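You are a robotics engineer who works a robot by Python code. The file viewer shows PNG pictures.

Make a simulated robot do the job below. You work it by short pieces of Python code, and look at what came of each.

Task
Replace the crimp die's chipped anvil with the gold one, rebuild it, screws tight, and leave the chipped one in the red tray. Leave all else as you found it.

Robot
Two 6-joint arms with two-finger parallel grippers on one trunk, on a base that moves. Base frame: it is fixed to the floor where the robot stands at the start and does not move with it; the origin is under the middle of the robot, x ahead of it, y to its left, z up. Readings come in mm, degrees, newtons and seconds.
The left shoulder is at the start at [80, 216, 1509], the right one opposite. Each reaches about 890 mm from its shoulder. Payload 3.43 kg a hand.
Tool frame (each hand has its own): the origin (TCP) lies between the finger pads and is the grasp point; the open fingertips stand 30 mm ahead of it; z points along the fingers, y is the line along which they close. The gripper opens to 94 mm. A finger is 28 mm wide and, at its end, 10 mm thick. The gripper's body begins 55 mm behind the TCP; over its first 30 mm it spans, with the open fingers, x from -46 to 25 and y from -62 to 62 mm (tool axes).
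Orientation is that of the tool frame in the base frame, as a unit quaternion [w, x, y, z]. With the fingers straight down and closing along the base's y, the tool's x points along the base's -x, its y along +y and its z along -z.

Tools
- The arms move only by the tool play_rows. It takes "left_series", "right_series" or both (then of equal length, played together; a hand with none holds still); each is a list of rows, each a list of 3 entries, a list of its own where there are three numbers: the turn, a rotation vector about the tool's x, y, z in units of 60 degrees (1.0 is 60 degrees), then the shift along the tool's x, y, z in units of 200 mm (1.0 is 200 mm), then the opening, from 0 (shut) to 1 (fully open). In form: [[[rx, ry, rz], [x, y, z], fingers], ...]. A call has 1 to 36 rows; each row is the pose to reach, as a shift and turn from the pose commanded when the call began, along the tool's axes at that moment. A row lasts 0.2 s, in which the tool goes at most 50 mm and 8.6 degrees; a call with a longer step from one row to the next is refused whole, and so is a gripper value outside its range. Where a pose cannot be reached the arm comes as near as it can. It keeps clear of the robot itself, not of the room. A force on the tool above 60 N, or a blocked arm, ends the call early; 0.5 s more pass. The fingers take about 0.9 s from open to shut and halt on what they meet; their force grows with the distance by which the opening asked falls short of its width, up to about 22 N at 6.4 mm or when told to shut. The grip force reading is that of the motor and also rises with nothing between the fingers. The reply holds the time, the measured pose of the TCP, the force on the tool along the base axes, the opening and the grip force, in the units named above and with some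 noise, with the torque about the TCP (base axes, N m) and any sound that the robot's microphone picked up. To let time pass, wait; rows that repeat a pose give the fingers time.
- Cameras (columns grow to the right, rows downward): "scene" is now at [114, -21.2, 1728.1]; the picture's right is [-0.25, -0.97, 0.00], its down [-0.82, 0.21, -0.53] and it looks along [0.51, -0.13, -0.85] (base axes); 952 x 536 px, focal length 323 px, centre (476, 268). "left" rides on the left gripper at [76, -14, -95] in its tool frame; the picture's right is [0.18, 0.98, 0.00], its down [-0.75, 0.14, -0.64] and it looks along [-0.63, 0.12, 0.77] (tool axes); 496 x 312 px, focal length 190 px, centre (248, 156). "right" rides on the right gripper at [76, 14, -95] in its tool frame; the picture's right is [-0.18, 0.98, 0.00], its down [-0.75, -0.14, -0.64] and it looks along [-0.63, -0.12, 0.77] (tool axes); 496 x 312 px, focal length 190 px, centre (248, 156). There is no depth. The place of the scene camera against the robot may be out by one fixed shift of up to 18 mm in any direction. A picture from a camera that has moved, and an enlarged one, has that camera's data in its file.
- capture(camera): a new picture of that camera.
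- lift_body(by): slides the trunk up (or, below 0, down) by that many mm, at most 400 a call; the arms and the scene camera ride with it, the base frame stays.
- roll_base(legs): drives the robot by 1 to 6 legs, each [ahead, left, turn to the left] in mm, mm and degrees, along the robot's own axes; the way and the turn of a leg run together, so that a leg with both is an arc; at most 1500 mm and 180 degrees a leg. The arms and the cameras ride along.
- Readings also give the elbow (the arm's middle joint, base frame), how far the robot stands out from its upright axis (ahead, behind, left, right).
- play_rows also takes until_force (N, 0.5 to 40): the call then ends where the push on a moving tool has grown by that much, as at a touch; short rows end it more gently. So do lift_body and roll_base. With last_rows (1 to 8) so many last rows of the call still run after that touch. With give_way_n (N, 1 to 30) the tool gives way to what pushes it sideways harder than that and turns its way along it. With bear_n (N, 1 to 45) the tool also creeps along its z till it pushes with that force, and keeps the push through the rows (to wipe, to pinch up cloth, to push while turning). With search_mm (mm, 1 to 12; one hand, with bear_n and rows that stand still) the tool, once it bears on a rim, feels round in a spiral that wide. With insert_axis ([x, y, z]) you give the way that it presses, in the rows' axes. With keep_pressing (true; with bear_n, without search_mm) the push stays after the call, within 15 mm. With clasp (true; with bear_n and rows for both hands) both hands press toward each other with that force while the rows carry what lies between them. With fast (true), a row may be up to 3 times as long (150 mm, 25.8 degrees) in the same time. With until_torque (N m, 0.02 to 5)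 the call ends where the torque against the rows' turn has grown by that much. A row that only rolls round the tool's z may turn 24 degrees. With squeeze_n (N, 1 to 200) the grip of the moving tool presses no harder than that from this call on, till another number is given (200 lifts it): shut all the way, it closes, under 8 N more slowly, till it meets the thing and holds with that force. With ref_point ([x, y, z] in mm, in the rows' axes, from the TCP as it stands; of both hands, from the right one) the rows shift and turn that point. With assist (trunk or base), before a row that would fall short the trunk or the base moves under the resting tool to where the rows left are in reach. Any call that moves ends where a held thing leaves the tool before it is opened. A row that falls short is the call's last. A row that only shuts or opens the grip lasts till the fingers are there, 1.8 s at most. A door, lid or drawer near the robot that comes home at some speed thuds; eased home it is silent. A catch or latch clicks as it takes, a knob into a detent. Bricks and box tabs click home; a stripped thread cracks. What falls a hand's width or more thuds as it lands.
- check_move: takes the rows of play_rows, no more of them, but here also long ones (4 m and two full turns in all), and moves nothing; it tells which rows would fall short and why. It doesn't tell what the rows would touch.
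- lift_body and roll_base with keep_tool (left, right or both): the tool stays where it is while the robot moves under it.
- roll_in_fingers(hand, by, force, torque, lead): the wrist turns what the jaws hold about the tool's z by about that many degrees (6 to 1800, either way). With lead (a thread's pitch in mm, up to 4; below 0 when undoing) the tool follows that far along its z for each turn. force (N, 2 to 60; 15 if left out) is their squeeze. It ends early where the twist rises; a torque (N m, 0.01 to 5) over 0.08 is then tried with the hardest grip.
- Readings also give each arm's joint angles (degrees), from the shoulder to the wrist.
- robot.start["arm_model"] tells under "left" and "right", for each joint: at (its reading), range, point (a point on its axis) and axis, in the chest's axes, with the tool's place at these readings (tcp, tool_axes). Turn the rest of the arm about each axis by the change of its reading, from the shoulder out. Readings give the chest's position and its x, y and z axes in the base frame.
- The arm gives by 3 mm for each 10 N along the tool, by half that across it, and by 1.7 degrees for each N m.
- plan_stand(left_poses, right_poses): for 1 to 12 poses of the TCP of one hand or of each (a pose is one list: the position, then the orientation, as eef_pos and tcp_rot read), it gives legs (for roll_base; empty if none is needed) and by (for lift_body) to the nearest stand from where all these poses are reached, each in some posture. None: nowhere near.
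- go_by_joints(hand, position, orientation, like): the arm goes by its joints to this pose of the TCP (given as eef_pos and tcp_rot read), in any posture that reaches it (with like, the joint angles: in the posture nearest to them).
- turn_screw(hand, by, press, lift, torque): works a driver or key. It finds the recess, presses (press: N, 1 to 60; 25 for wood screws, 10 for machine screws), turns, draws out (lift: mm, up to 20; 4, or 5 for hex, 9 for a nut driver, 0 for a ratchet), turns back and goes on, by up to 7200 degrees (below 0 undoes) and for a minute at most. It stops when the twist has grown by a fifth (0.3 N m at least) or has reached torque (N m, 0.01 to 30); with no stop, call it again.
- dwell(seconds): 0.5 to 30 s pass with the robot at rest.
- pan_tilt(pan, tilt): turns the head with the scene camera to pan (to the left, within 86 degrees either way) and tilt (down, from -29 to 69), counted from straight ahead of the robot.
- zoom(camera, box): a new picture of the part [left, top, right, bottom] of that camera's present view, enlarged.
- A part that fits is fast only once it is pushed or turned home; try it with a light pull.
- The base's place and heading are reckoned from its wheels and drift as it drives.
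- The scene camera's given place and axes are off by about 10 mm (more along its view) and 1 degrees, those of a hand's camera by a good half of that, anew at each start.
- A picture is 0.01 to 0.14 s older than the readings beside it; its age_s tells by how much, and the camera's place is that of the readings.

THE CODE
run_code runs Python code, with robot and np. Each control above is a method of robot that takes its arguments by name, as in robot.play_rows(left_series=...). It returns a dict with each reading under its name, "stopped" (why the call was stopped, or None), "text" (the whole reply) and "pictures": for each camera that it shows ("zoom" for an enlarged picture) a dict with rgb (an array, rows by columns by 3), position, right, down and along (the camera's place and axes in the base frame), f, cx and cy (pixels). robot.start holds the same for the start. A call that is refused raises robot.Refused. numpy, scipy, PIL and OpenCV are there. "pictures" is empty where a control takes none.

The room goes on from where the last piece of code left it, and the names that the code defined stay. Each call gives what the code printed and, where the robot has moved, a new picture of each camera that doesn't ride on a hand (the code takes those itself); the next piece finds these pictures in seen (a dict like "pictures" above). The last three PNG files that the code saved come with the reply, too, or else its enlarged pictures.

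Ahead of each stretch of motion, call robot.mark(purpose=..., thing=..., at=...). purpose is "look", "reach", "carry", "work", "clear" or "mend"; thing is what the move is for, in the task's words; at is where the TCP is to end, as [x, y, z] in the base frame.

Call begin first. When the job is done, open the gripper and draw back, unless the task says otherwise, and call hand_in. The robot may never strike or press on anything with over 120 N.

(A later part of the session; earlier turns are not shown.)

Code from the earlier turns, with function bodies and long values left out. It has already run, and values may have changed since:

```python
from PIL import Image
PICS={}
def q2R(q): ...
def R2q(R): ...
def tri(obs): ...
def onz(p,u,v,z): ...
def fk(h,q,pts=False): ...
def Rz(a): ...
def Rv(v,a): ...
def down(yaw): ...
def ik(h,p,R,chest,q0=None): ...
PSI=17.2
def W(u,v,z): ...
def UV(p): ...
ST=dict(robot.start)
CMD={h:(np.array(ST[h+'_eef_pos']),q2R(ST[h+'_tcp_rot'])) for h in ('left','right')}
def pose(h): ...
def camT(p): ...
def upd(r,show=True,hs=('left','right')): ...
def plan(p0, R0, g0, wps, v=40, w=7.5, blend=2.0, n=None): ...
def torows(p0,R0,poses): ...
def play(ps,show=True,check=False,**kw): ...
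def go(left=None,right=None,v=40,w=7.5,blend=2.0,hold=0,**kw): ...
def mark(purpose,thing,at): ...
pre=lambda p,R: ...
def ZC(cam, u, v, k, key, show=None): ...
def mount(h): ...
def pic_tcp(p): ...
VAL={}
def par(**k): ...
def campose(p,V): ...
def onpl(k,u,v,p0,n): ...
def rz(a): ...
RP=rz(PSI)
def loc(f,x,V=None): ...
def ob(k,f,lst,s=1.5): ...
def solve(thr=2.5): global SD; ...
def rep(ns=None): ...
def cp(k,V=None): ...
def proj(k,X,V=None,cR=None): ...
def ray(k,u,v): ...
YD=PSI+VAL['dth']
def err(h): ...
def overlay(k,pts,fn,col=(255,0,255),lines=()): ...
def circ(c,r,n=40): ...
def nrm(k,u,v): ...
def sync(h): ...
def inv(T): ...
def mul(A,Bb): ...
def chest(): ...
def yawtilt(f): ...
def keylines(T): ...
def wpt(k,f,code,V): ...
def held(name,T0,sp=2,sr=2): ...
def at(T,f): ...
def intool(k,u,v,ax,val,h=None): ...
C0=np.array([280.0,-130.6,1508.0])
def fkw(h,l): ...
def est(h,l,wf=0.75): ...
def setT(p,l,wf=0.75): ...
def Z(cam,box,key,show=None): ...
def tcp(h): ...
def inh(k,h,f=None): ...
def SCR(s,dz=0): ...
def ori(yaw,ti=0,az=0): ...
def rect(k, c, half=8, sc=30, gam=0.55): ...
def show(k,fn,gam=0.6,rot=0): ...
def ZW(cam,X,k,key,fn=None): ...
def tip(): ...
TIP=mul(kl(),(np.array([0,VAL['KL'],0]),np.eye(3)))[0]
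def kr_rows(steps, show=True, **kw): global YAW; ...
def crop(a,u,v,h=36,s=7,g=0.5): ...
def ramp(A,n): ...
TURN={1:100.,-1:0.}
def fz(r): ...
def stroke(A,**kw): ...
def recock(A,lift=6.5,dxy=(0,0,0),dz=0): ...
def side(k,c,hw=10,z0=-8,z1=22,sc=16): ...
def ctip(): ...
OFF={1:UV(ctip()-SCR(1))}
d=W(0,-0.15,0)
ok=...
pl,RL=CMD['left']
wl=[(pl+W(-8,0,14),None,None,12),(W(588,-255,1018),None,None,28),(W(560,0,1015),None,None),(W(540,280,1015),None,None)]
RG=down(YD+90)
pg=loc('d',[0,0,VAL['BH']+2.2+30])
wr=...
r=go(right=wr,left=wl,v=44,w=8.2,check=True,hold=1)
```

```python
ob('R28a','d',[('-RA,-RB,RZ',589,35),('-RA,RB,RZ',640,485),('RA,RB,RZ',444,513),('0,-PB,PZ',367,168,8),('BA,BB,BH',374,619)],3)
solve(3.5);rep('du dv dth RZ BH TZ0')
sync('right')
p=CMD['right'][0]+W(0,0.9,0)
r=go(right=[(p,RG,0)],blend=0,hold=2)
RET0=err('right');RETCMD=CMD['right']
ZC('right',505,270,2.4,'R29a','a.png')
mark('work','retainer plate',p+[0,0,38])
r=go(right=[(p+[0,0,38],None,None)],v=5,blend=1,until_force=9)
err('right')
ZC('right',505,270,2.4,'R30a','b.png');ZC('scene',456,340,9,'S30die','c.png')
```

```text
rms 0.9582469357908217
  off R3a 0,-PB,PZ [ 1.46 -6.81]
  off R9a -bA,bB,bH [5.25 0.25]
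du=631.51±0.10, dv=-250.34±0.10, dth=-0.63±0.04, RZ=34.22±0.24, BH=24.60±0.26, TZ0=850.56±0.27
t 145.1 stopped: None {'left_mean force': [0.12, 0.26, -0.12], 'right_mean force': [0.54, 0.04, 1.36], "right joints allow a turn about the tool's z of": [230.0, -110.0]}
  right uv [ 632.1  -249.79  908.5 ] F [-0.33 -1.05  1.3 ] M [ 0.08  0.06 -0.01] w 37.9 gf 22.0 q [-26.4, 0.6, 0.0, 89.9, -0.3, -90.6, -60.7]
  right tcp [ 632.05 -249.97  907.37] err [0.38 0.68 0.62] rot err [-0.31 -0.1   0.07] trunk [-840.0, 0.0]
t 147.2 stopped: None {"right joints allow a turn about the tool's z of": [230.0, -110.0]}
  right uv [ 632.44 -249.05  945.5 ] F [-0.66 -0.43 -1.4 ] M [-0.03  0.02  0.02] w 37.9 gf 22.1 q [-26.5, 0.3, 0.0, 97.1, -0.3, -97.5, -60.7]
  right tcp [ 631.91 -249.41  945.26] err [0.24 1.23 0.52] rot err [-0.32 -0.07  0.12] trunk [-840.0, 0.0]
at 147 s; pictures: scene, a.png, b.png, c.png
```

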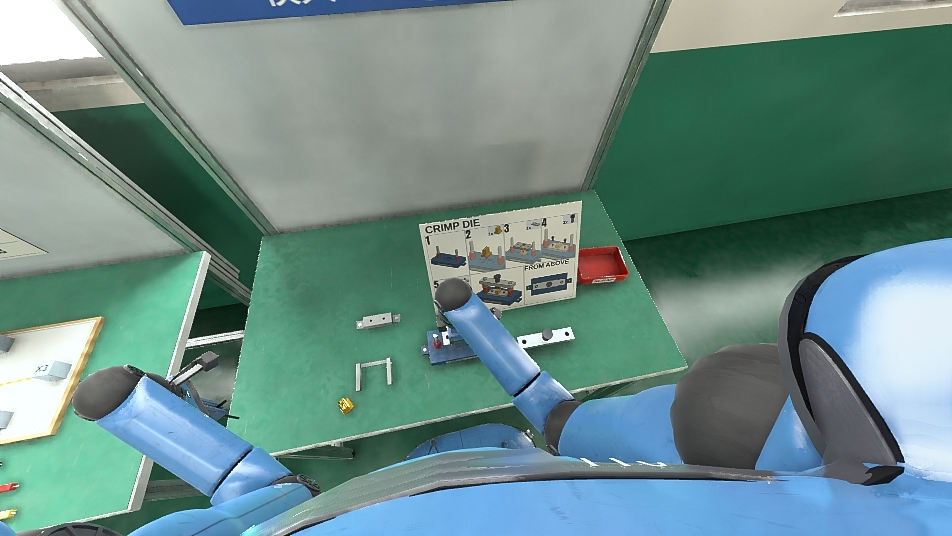

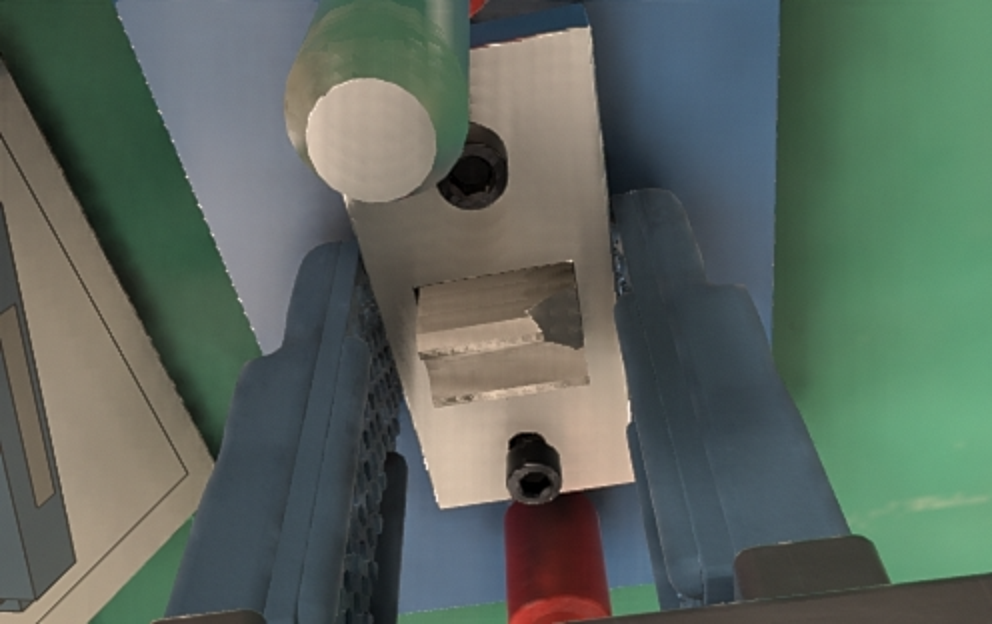

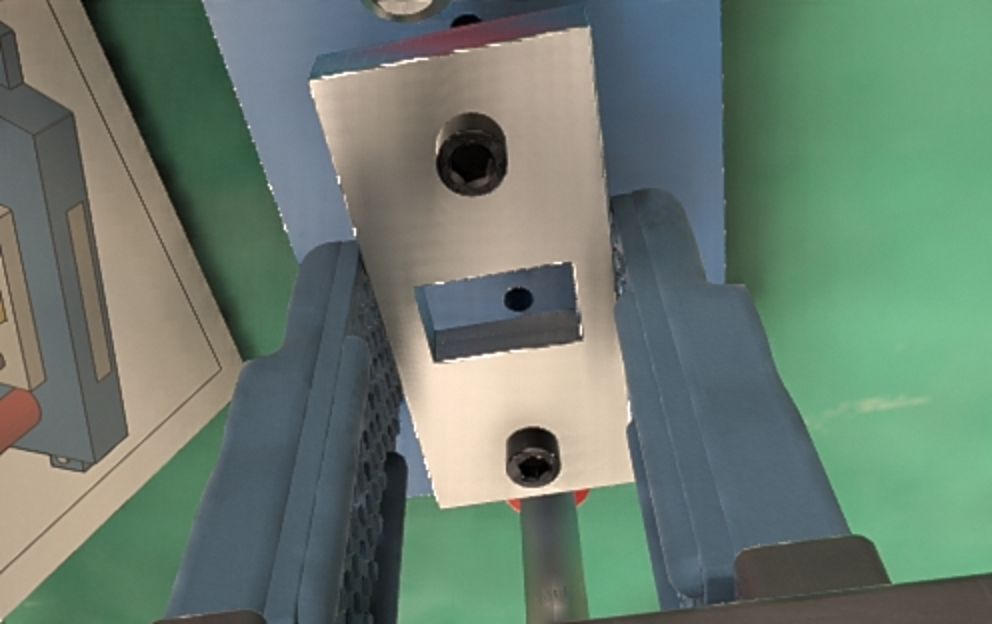

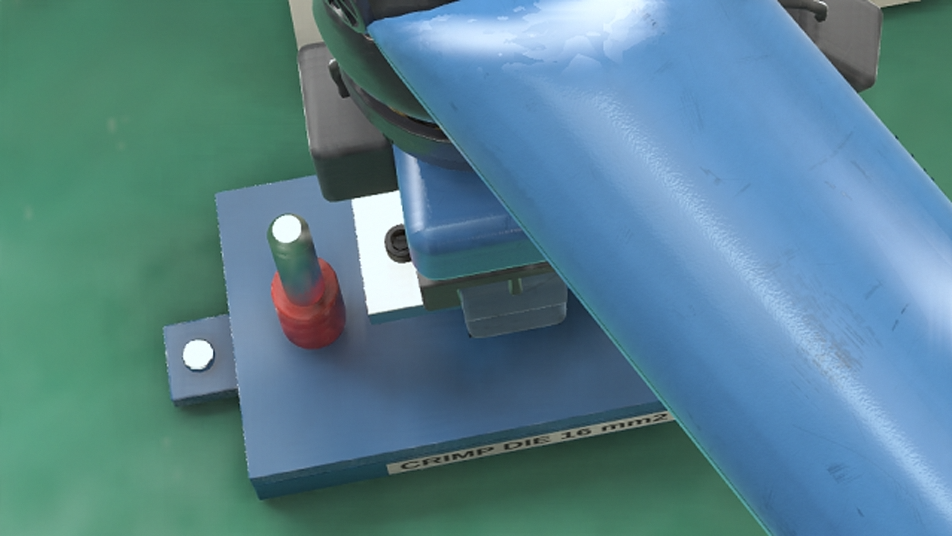

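```python
z0=RETCMD[0][2]-VAL['BH']
RETP=W(528,-250,z0-0.2);p=CMD['right'][0]
mark('carry','retainer plate',RETP)
r=go(right=[(W(560,-250,p[2]),None,None),(RETP+[0,0,35],None,None),(RETP+[0,0,8],None,None,14),(RETP,None,None,3)],v=24,check=True,hold=1)
if r:
    RETPT=err('right')
    ZC('right',505,270,2.4,'R31a','a.png')
```

```text
13 rows: every row is in reach
t 149.9 stopped: None {"right joints allow a turn about the tool's z of": [220.0, -120.0]}
  right uv [ 529.72 -250.13  883.6 ] F [ 0.2   0.98 -1.3 ] M [-0.01  0.03  0.  ] w 37.9 gf 22.2 q [-36.9, -12.4, 0.0, 98.5, -0.3, -86.3, -50.2]
  right tcp [ 528.97 -249.88  882.95] err [0.97 0.12 1.01] rot err [-0.36 -0.06  0.09] trunk [-840.0, 0.0]
at 150 s; pictures: scene, a.png
```

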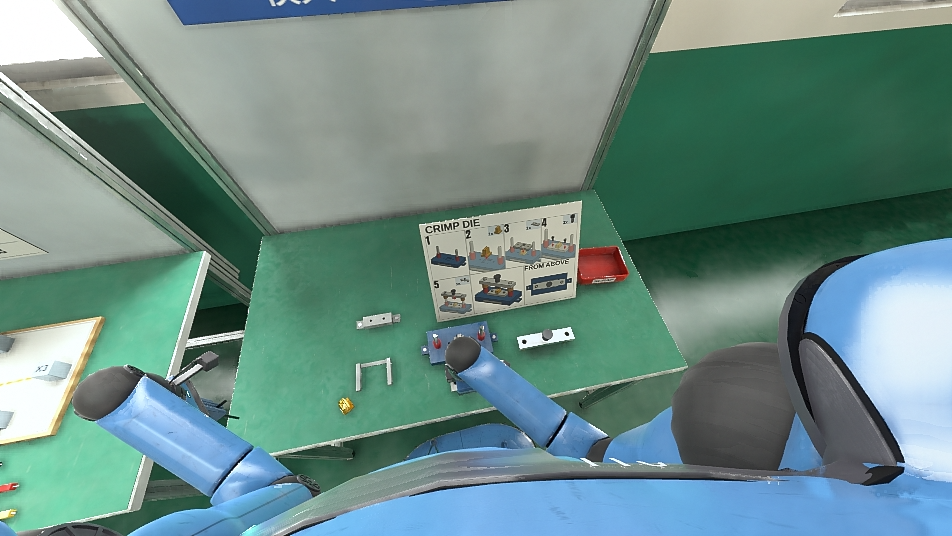

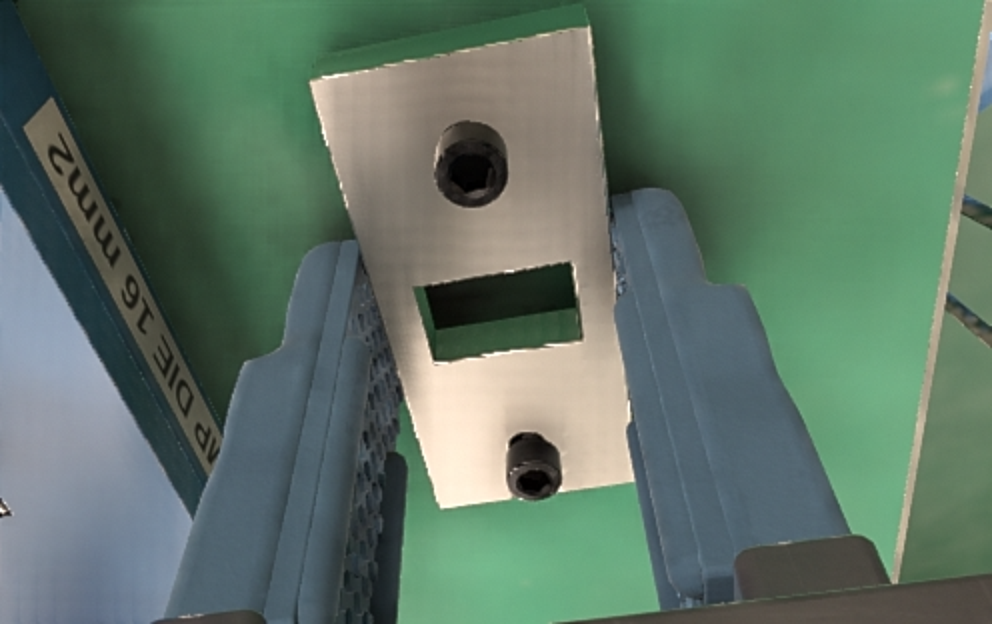

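```python
RETP=RETP-[0,0,0.7]
mark('clear','retainer plate',RETP+[0,0,40])
r=go(right=[(RETP,None,0.56)],blend=0,show=False)
RETPT=tcp('right');ZC('right',505,270,2.4,'R32a','b.png')
pa=RETCMD[0]+W(-0.4,-0.3,5)
mark('reach','chipped anvil',pa)
r=go(right=[(RETP+[0,0,42],None,None),(W(570,-250,948),None,None),(pa+[0,0,37],None,0.45),(pa+[0,0,27],None,None,8),(pa,None,None,14)],v=26,check=True,hold=1)
if r:
    err('right');print(mul(inv(tcp('right')),(loc('d',[0,0,VAL['BH']]),np.eye(3)))[0])
    ZC('right',505,270,2.4,'R33a','a.png');ZC('right',500,270,6,'R33b','c.png')
```

```text
13 rows: every row is in reach
t 153.9 stopped: None {"right joints allow a turn about the tool's z of": [230.0, -110.0]}
  right uv [ 631.66 -249.55  912.7 ] F [ 0.45 -0.24 -0.1 ] M [-0.01 -0.05 -0.02] w 41.6 gf 0.1 q [-26.3, 0.4, 0.0, 91.0, -0.1, -91.5, -60.8]
  right tcp [ 631.4  -250.12  912.06] err [0.13 0.83 0.32] rot err [-0.13  0.    0.07] trunk [-840.0, 0.0]
[ 0.14 -0.11 36.9 ]
at 154 s; pictures: scene, b.png, a.png, c.png
```

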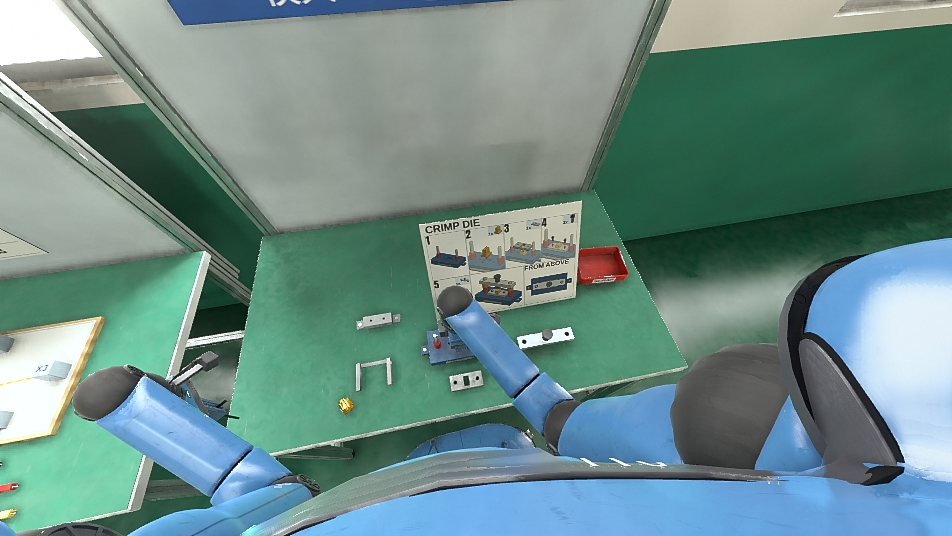

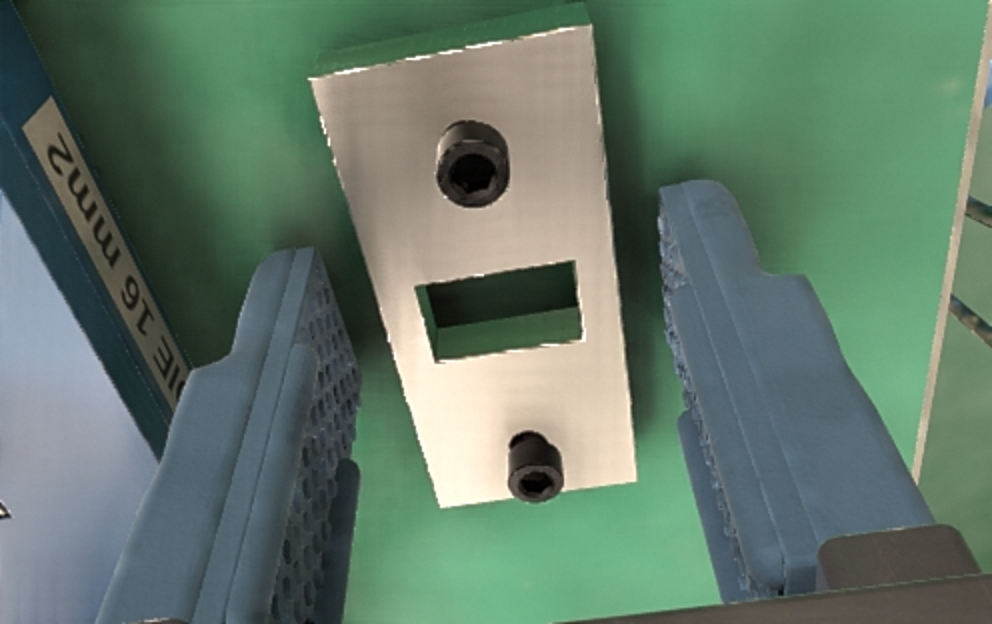

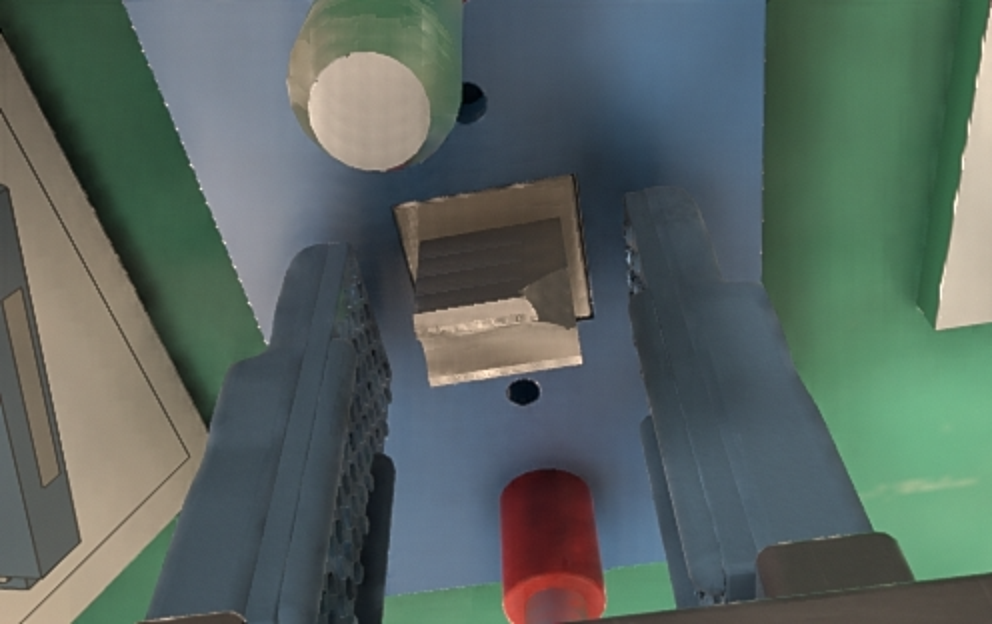

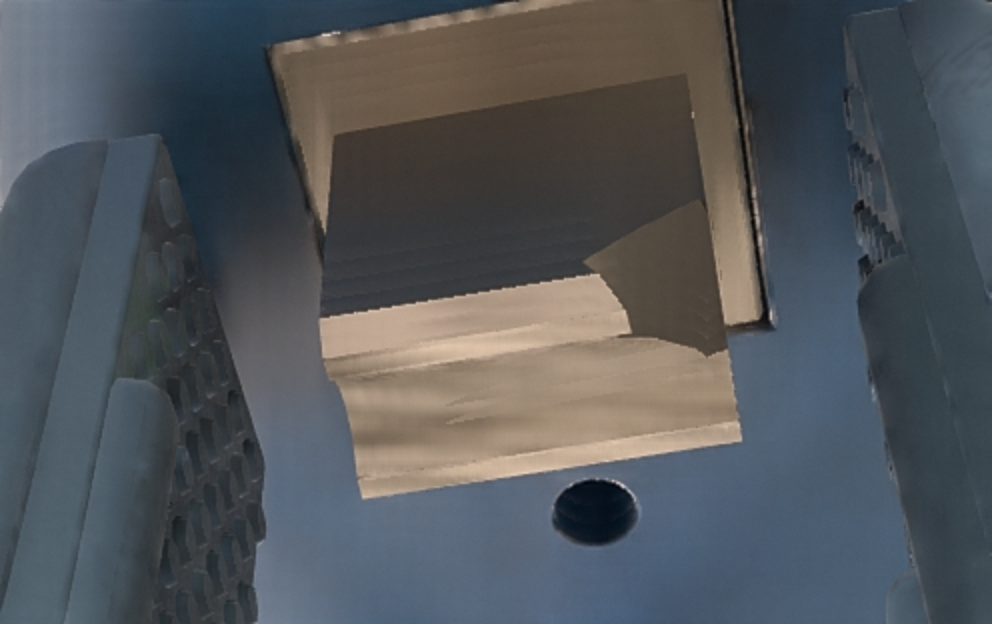

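```python
r=go(right=[(None,None,0)],blend=0,hold=2)
ANV0=err('right');ANVCMD=CMD['right']
ZC('right',500,255,4,'R34a','a.png')
p=CMD['right'][0]
mark('work','chipped anvil',p+[0,0,32])
r=go(right=[(p+[0,0,32],None,None)],v=5,blend=1,until_force=9)
err('right')
ZC('right',500,255,4,'R35b');ZC('right',490,215,3,'R35a','b.png');ZC('scene',602,266,9,'S35tray','c.png')
```

```text
t 155.4 stopped: None {'left_mean force': [0.27, -0.07, -0.3], 'right_mean force': [-0.05, -0.12, 0.1], "right joints allow a turn about the tool's z of": [230.0, -110.0]}
  right uv [ 631.91 -249.41  912.3 ] F [-0.07  0.13 -0.5 ] M [-0.01 -0.03  0.  ] w 23.5 gf 22.0 q [-26.3, 0.5, 0.0, 90.9, 0.0, -91.5, -60.9]
  right tcp [ 631.75 -249.62  912.01] err [0.48 1.32 0.27] rot err [-0.06  0.08  0.15] trunk [-840.0, 0.0]
t 157.3 stopped: None {"right joints allow a turn about the tool's z of": [230.0, -110.0]}
  right uv [ 632.44 -249.37  943.3 ] F [ 0.27 -0.82 -1.4 ] M [ 0.01 -0.01 -0.01] w 23.5 gf 22.3 q [-26.3, 0.3, 0.0, 96.9, -0.1, -97.3, -60.8]
  right tcp [ 632.13 -249.78  943.84] err [0.87 1.17 0.1 ] rot err [-0.13  0.05  0.06] trunk [-840.0, 0.0]
at 157 s; pictures: scene, a.png, b.png, c.png
```

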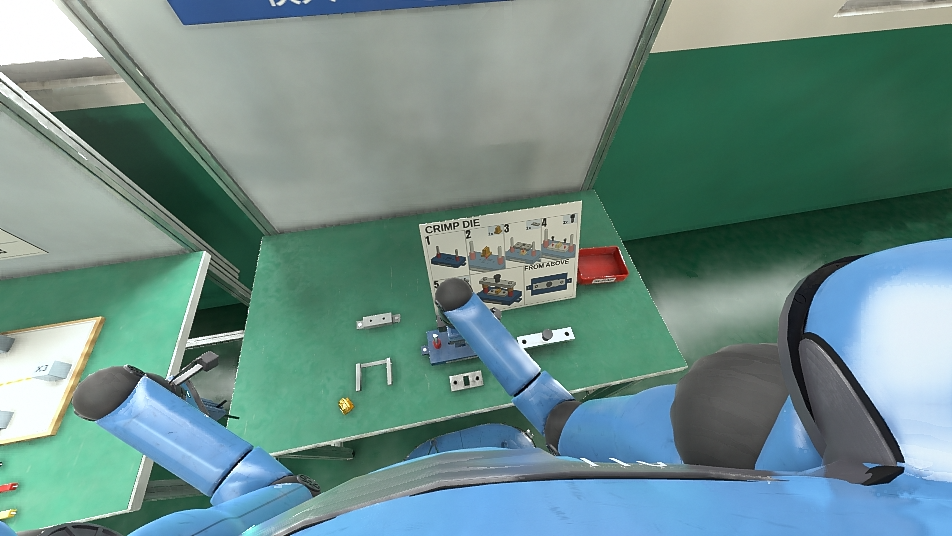

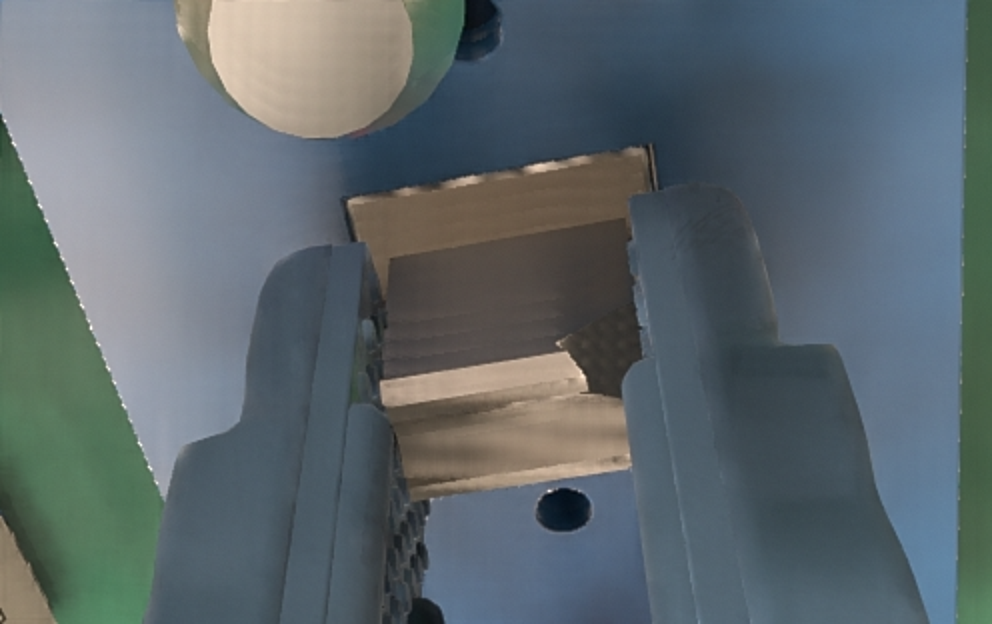

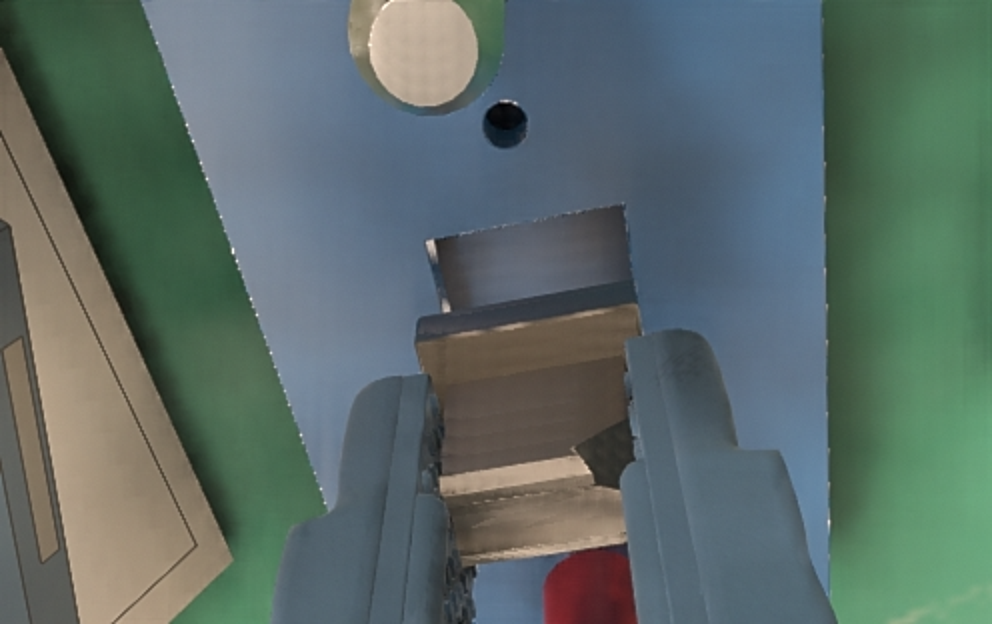

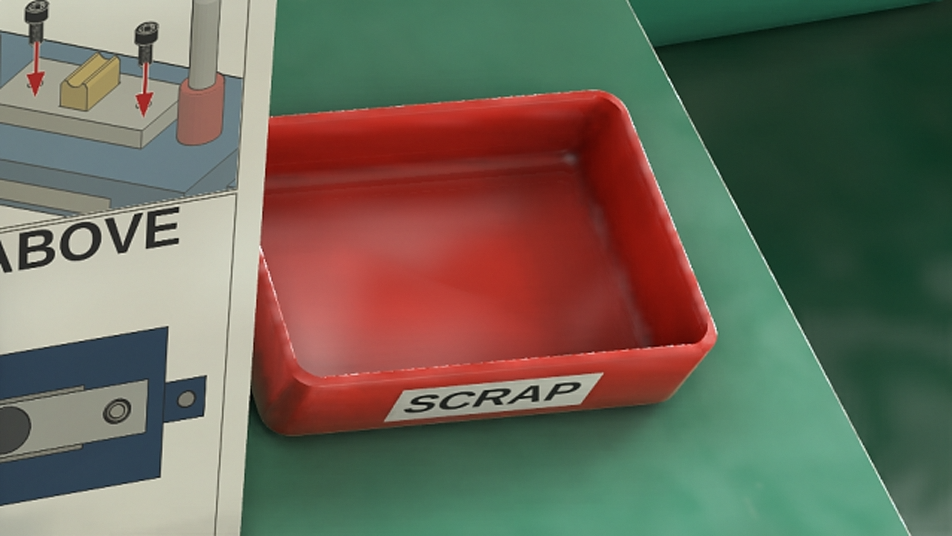

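```python
z=VAL['TZ0']
print('bottom front',UV(onz('S35tray',290,436,z)),UV(onz('S35tray',655,405,z)))
for h in (35,40,45): print(h,[UV(onz('S35tray',u,v,z+h)) for u,v in[(303,380),(716,340),(617,90)]])
print('card br',UV(onz('S1wide',733,292,z)),'bl',UV(onz('S1wide',292,371,z)))
print('card tr',UV(tri([('S0',500,118),('S1wide',752,-4)])[0]),'tl',UV(tri([('S0',375,164),('S1wide',233,60)])[0]))
TR=W(785,-712,897)
print(ik('right',TR,down(YD+70),chest()))
p=CMD['right'][0]
wr=[(W(578,-256,975),None,None,25),(W(572,-380,1000),None,None),(W(630,-620,1000),down(YD+78),None),(W(720,-712,985),down(YD+70),None),(TR+[0,0,78],None,None),(TR+[0,0,10],None,None,25)]
go(right=wr,v=44,check='only')
go(right=wr+[(TR-[0,0,3],None,None)],v=44,check='only')
```

```text
bottom front [ 743.72 -653.37  850.56] [ 729.78 -783.43  850.56]
35 [array([ 746.9 , -649.06,  885.56]), array([ 733.53, -793.22,  885.56]), array([ 838.2 , -804.72,  885.56])]
40 [array([ 744.45, -646.62,  890.56]), array([ 731.15, -789.94,  890.56]), array([ 835.22, -801.37,  890.56])]
45 [array([ 742.  , -644.18,  895.56]), array([ 728.78, -786.66,  895.56]), array([ 832.23, -798.02,  895.56])]
card br [ 705.55 -620.5   850.56] bl [ 710.28 -198.22  850.56]
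card tr [ 820.44 -595.17 1143.21] tl [ 856.65 -199.15 1118.64]
(array([  34.18,   47.7 ,    0.  ,   12.47,    0.01,  -59.97, -101.22]), 1.1058015538215646)
21 rows: every row is in reach
21 rows: every row is in reach
at 157 s; pictures: scene
```

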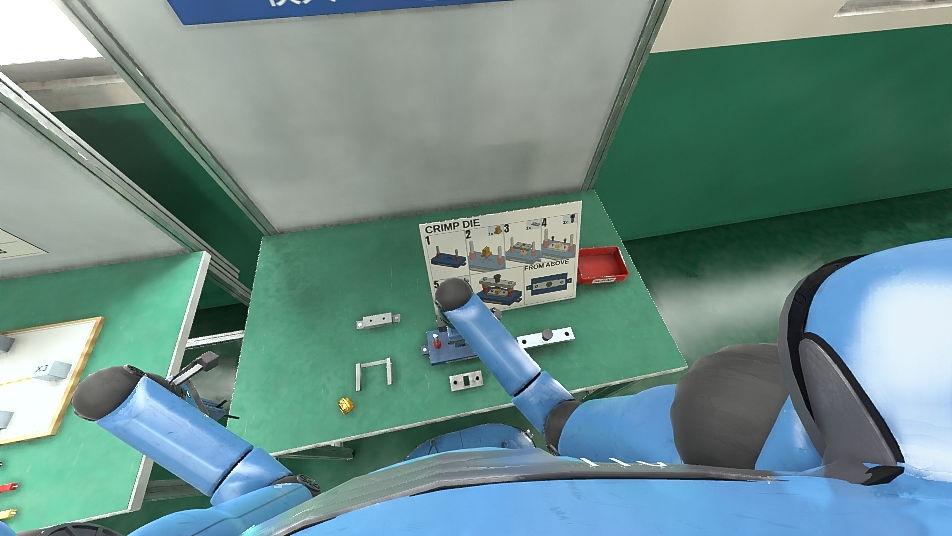

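```python
TR=W(780,-722,898);RT=RP@Rv(rz(-33)@[0,-1,0],4.5)@RP.T@down(YD+85)
print(UV(RT[:,2]),ik('right',TR,RT,chest()))
wr=[(W(578,-256,975),None,None,25),(W(572,-380,1000),None,None),(W(630,-620,1000),None,None),(W(720,-720,985),RT,None),(TR+[0,0,72],None,None),(TR+[0,0,50],None,None,20),(TR+[0,0,9],None,None,20)]
mark('carry','chipped anvil to the red tray',TR)
r=go(right=wr,v=44,check=True)
if r and not r['stopped']:
    r=go(right=[(TR-[0,0,6],None,None)],v=2.5,blend=0,until_force=2.5)
    err('right');Z('right',None,'R36','a.png')
```

```text
[ 0.07 -0.04 -1.  ] (array([  35.34,   37.5 ,    0.  ,   32.82,    0.03,  -65.83, -117.38]), 2.8297058957763136e-13)
21 rows: every row is in reach
t 161.9 stopped: None {"right joints allow a turn about the tool's z of": [290.0, -50.0]}
  right uv [ 782.36 -720.05  909.3 ] F [-0.02 -0.73 -1.1 ] M [0.01 0.04 0.04] w 23.5 gf 21.7 q [34.8, 36.1, 0.0, 38.0, -0.3, -69.6, -117.0]
t 163.6 stopped: stopped in row 6 (right hand): the force on the tool changed by as much as was asked; the commanded pose now lies on the row's line, as far along as the tool got {"right joints allow a turn about the tool's z of": [290.0, -50.0], 'stopped in row 6 (right hand)': "the force on the tool changed by as much as was asked; the commanded pose now lies on the row's line, as far along as the tool got"}
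  right uv [ 782.63 -719.19  900.3 ] F [ 0.45 -0.56 -0.8 ] M [0.03 0.01 0.03] w 23.5 gf 22.3 q [34.8, 37.4, 0.0, 33.8, -0.3, -66.7, -117.0]
  right tcp [ 782.75 -720.24  900.69] err [0. 0. 0.] rot err [0. 0. 0.] trunk [-840.0, 0.0]
at 164 s; pictures: scene, a.png
```

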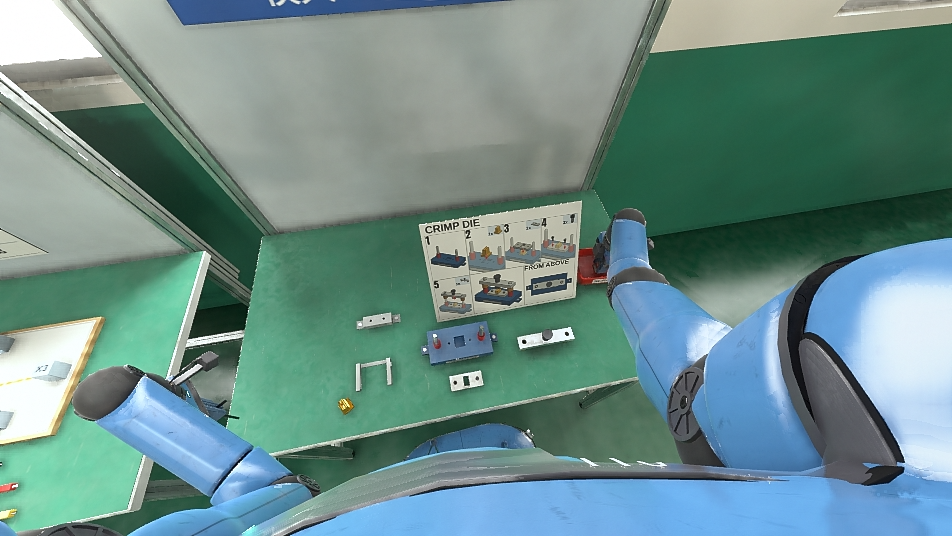

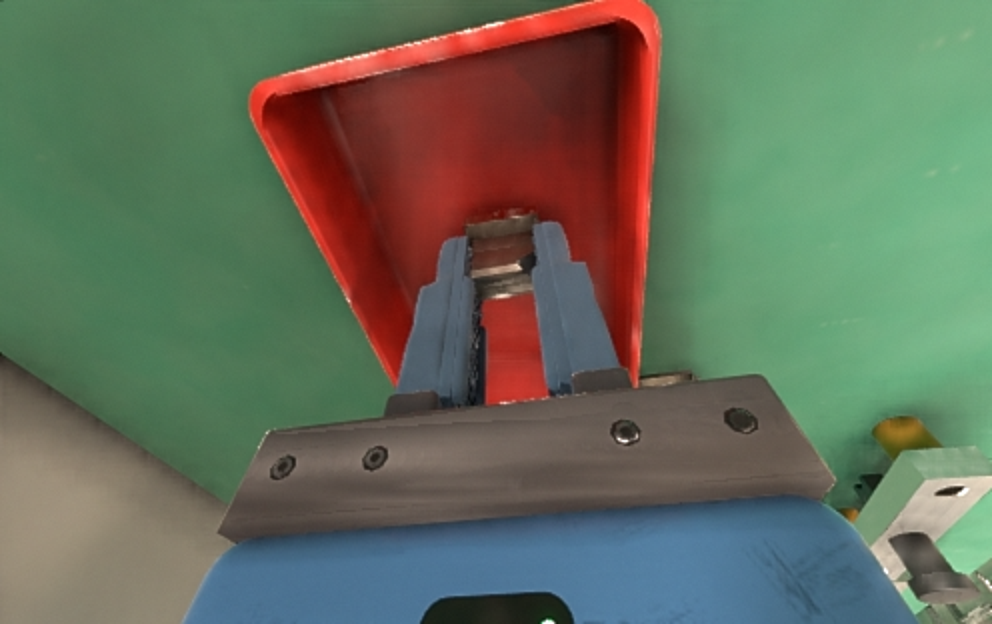

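```python
p=CMD['right'][0]
mark('clear','chipped anvil',p+[0,0,60])
r=go(right=[(None,None,0.42)],blend=0,show=False)
RGo=down(PSI+VAL['gth']+90);pg=loc('g',[0,0,43.7])
wr=[(p+W(-3,2,60),None,None,28),(W(715,-715,990),None,None),(W(625,-615,1000),RG,None),(W(570,-380,1005),None,None),(W(555,-120,1005),down(YD+110),0.47),(pg+[0,0,62],RGo,None),(pg+[0,0,38],None,None,20)]
mark('reach','gold anvil',pg)
r=go(right=wr,v=47,check=True,hold=1)
if r:
    err('right');ZC('right',490,200,4,'R37a','a.png');ZC('scene',602,266,9,'S37tray','c.png')
```

```text
26 rows: right hand would fall short: row 21, 22, 23, 24, 25, 26 (row 21: the arm would meet the robot's body; short by 28.0 mm and 2.0 degrees; no clear posture reaches the last pose from here; it does with the base -71.0 mm ahead and 71.0 to the left; it does with the tool turned by [20.0, 22.0, 0.0] degrees about the base axes; with assist the robot looks for a place from which the rows are in reach)
at 164 s; pictures: scene
```

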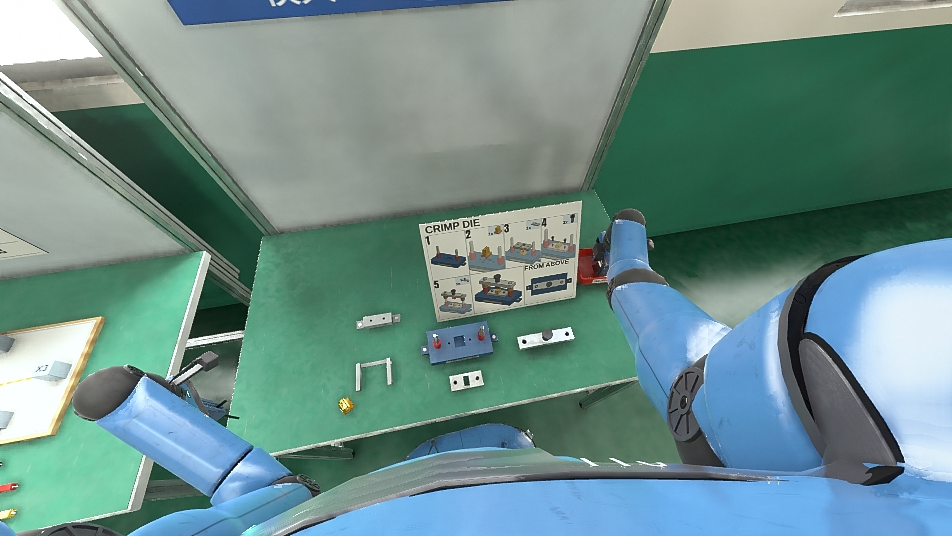

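```python
def gpose(ti,f='g'):
    # grip point: 12 mm above the flange; lean about the closing axis, wrist toward the camera side
    yaw=PSI+VAL[f+'th']+90;R=down(yaw)@Rv([0,1,0],-ti)
    c=loc(f,[0,0,(6.8 if f=='g' else VAL['BH'])+14]);return c-R@np.array([0,0,23.]),R
for ti in (0,8,12,16,20,25):
    pg,RGo=gpose(ti)
    print(ti,'wrist',UV(pg-205*RGo[:,2]),ik('right',pg,RGo,chest())[0],ik('right',pg+[0,0,50],RGo,chest())[0])
    wr=[(p+W(-3,2,60),None,None,28),(W(715,-715,990),None,None),(W(625,-615,1000),RG,None),(W(575,-380,1005),None,None),(W(575,-130,1000),down(YD+110),0.47),(pg+[0,0,50],RGo,None),(pg,None,None,20)]
    go(right=wr,v=47,check='only')
```

```text
0 wrist [ 529.51   58.93 1099.36] [-64.    33.5    0.    39.78   0.02 -73.29 -54.85] [-64.    29.49   0.    56.09   0.02 -85.59 -54.85]
26 rows: right hand would fall short: row 21, 22, 23, 24, 25, 26 (row 21: the arm would meet the robot's body; short by 30.0 mm and 2.0 degrees; no clear posture reaches the last pose from here; it does with the base -71.0 mm ahead and 71.0 to the left and the trunk moved by -150.0; with assist the robot looks for a place from which the rows are in reach)
8 wrist [ 545.83   31.71 1097.14] [-61.06  28.79   0.    47.54   7.12 -72.18 -59.71] [-61.06  25.82   0.    61.72   6.83 -83.3  -58.33]
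26 rows: right hand would fall short: row 22, 23, 24, 25, 26 (row 22: the arm would meet the robot's body; short by 45.0 mm and 3.0 degrees; no clear posture reaches the last pose from here; it does with the base 0.0 mm ahead and 100.0 to the left; with assist the robot looks for a place from which the rows are in reach)
12 wrist [ 553.88   18.27 1094.38] [-59.54  27.     0.    50.01  10.91 -71.14 -62.31] [-59.54  24.25   0.    63.7   10.42 -81.9  -60.23]
26 rows: right hand would fall short: row 22, 23, 24, 25, 26 (row 22: the arm would meet the robot's body; short by 26.0 mm and 2.0 degrees; no clear posture reaches the last pose from here; it does with the base 0.0 mm ahead and 100.0 to the left; it does with the tool turned by [30.0, 2.0, -4.0] degrees about the base axes; with assist the robot looks for a place from which the rows are in reach)
16 wrist [ 561.82    5.02 1090.53] [-57.99  25.49   0.    51.76  14.87 -69.94 -65.08] [-57.99  22.85   0.    65.21  14.15 -80.4  -62.29]
26 rows: right hand would fall short: row 23, 24, 25, 26 (row 23: the arm would meet the robot's body; short by 25.0 mm and 2.0 degrees; no clear posture reaches the last pose from here; it does with the base 0.0 mm ahead and 100.0 to the left; it does with the tool turned by [15.0, 1.0, -3.0] degrees about the base axes; with assist the robot looks for a place from which the rows are in reach)
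20 wrist [ 569.61   -7.96 1085.61] [-56.42  24.23   0.    52.86  19.02 -68.64 -68.08] [-56.42  21.6    0.    66.24  18.02 -78.83 -64.53]
26 rows: every row is in reach
25 wrist [ 579.05  -23.72 1078.  ] [-54.46  22.99   0.    53.39  24.48 -66.99 -72.21] [-54.46  20.26   0.    66.9   23.06 -76.85 -67.65]
26 rows: every row is in reach
at 164 s; pictures: scene
```

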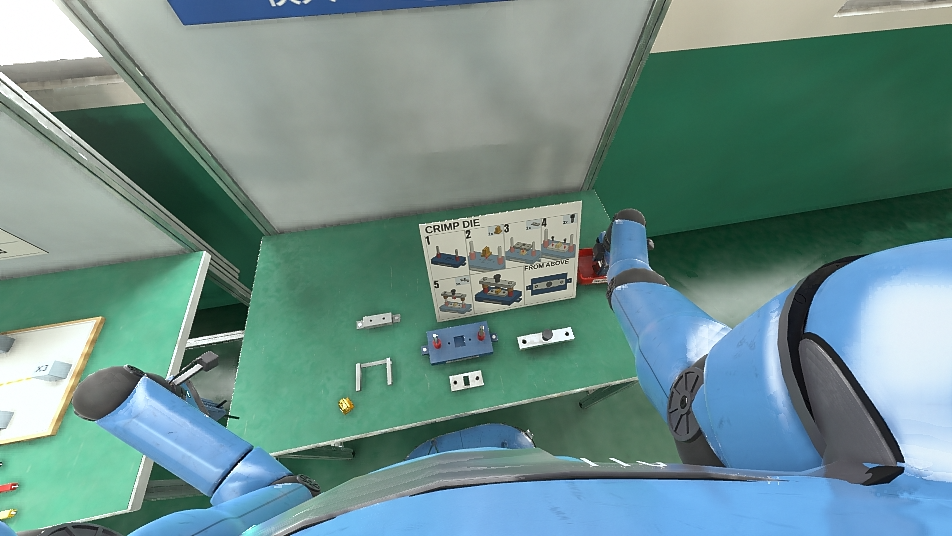

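```python
pg,RGo=gpose(0);DB=W(-45,105,0)
wr=[(p+W(-3,2,60),None,None,28),(W(715,-715,990),None,None),(W(625,-615,1000),RG,None),(W(575,-380,1005),None,None),(W(574,-150,1000),down(YD+110),0.47),(pg-DB+[0,0,60],RGo,None)]
mark('reach','gold anvil',pg-DB+[0,0,60])
r=go(right=wr,v=47,check=True)
if r and not r['stopped']:
    Z('scene',[403,310,509,370],'S37die');Z('scene',[549,236,655,296],'S37tray');Z('scene',[410,190,640,330],'S37card')
    mark('reach','gold anvil',pg+[0,0,60])
    v_=rz(-19.3)@DB;b0=np.array(ST['robot x, y, heading'])
    r=upd(robot.roll_base(legs=[[float(v_[0]),float(v_[1]),0]]));print(b0,ST['robot x, y, heading'],ST['chest position'],ST['chest axes'])
    b1=np.array(ST['robot x, y, heading']);C0=C0+np.r_[(b1-b0)[:2],0]
    sync('left');sync('right');err('right')
    ZC('right',490,180,3,'R38a','a.png');Z('scene',[440,290,590,385],'S38die','b.png');ZW('scene',W(785,-720,870),9,'S38tray','c.png')
```

```text
21 rows: every row is in reach
t 169.0 stopped: None {"right joints allow a turn about the tool's z of": [230.0, -100.0]}
  right uv [573.42 -46.76 954.4 ] F [ 0.04 -0.54  0.1 ] M [-0.01  0.03  0.01] w 43.0 gf 0.0 q [-53.7, 15.8, 0.0, 78.9, -0.4, -94.6, -65.1]
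t 170.3 stopped: None {}
  left uv [ 492.53  388.22 1016.6 ] F [-0.29  0.09 -0.3 ] M [-0.04 -0.03 -0.03] w 4.3 gf 21.9 q [46.4, 1.8, 0.0, 108.5, 0.0, -110.1, 75.5]
  right uv [527.02  61.72 953.  ] F [0.85 0.37 0.2 ] M [-0.   -0.01  0.  ] w 43.0 gf 0.1 q [-53.7, 15.7, 0.0, 78.9, -0.4, -94.5, -65.1]
[ 281.5 -131.8   19.3] [206.8, -48.2, 19.4] [202.2, -40.4, 1509.5] [[0.9442, 0.3293, 0.0014], [-0.3293, 0.9442, -0.0031], [-0.0024, 0.0025, 1.0]]
  right tcp [525.29  59.45 952.99] err [0. 0. 0.] rot err [0. 0. 0.] trunk [-840.0, 0.0]
at 170 s; pictures: scene, a.png, b.png, c.png
```

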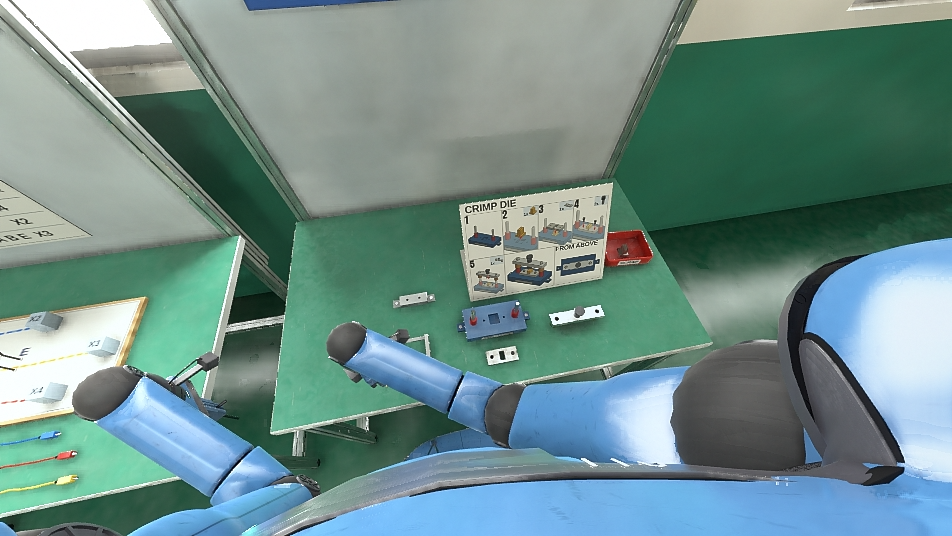

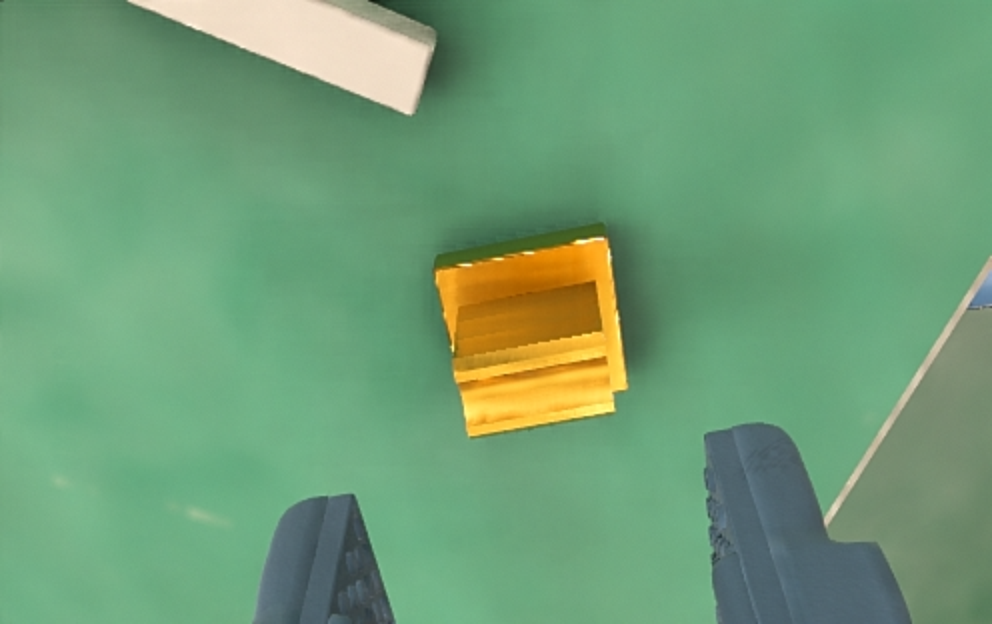

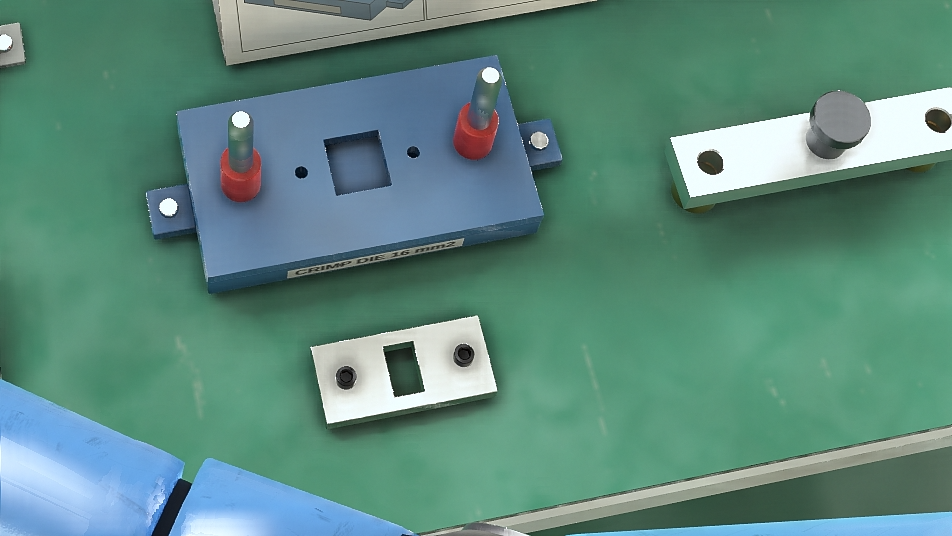

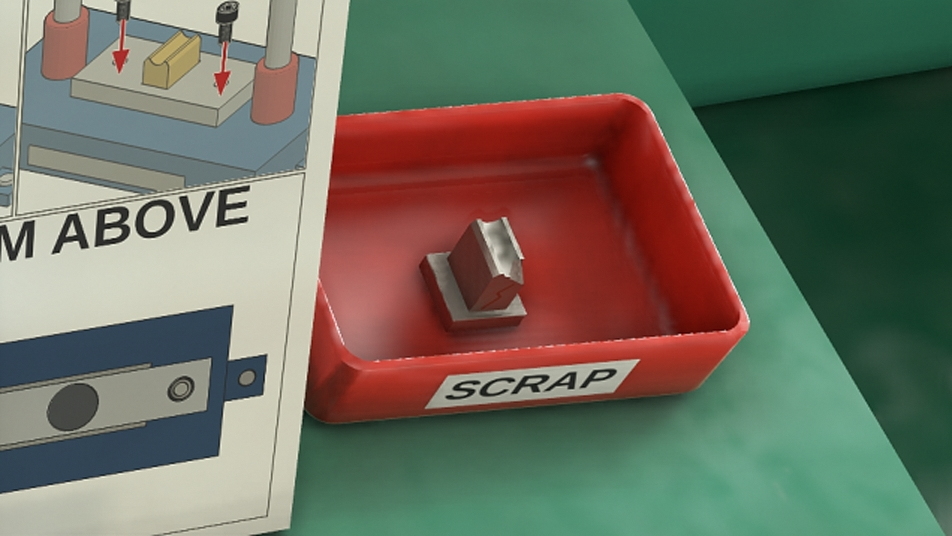

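```python
r=upd(robot.dwell(seconds=0.5));print(ST['robot x, y, heading'],ST['chest position'],ST['chest axes'])
for h in('left','right'): print(h,UV(fkw(h,ST)[0]),UV(ST[h+'_eef_pos']))
ZC('right',490,180,3,'R39a','a.png');Z('scene',[440,290,590,385],'S39die','b.png');Image.fromarray(PICS['S37die']['rgb']).save('c.png')
```

```text
t 170.8 stopped: None {'left_mean force': [-0.06, -0.13, -0.13], 'right_mean force': [0.07, 0.04, -0.18]}
  left uv [ 494.87  384.98 1017.  ] F [0.08 0.6  0.3 ] M [0.02 0.   0.02] w 4.3 gf 22.4 q [46.4, 1.7, 0.0, 108.5, -0.1, -110.0, 75.5]
  right uv [528.27  59.66 952.2 ] F [-0.45  0.24 -0.4 ] M [-0.01  0.01 -0.01] w 43.0 gf 0.1 q [-53.6, 15.7, 0.0, 78.9, -0.4, -94.4, -65.1]
[207.0, -48.4, 19.4] [205.1, -42.2, 1508.9] [[0.9442, 0.3293, 0.0], [-0.3293, 0.9442, -0.0005], [-0.0001, 0.0005, 1.0]]
left [ 492.38  382.17 1016.7 ] [ 494.87  384.98 1017.  ]
right [527.09  56.07 952.89] [528.27  59.66 952.2 ]
at 171 s; pictures: scene, a.png, b.png, c.png
```

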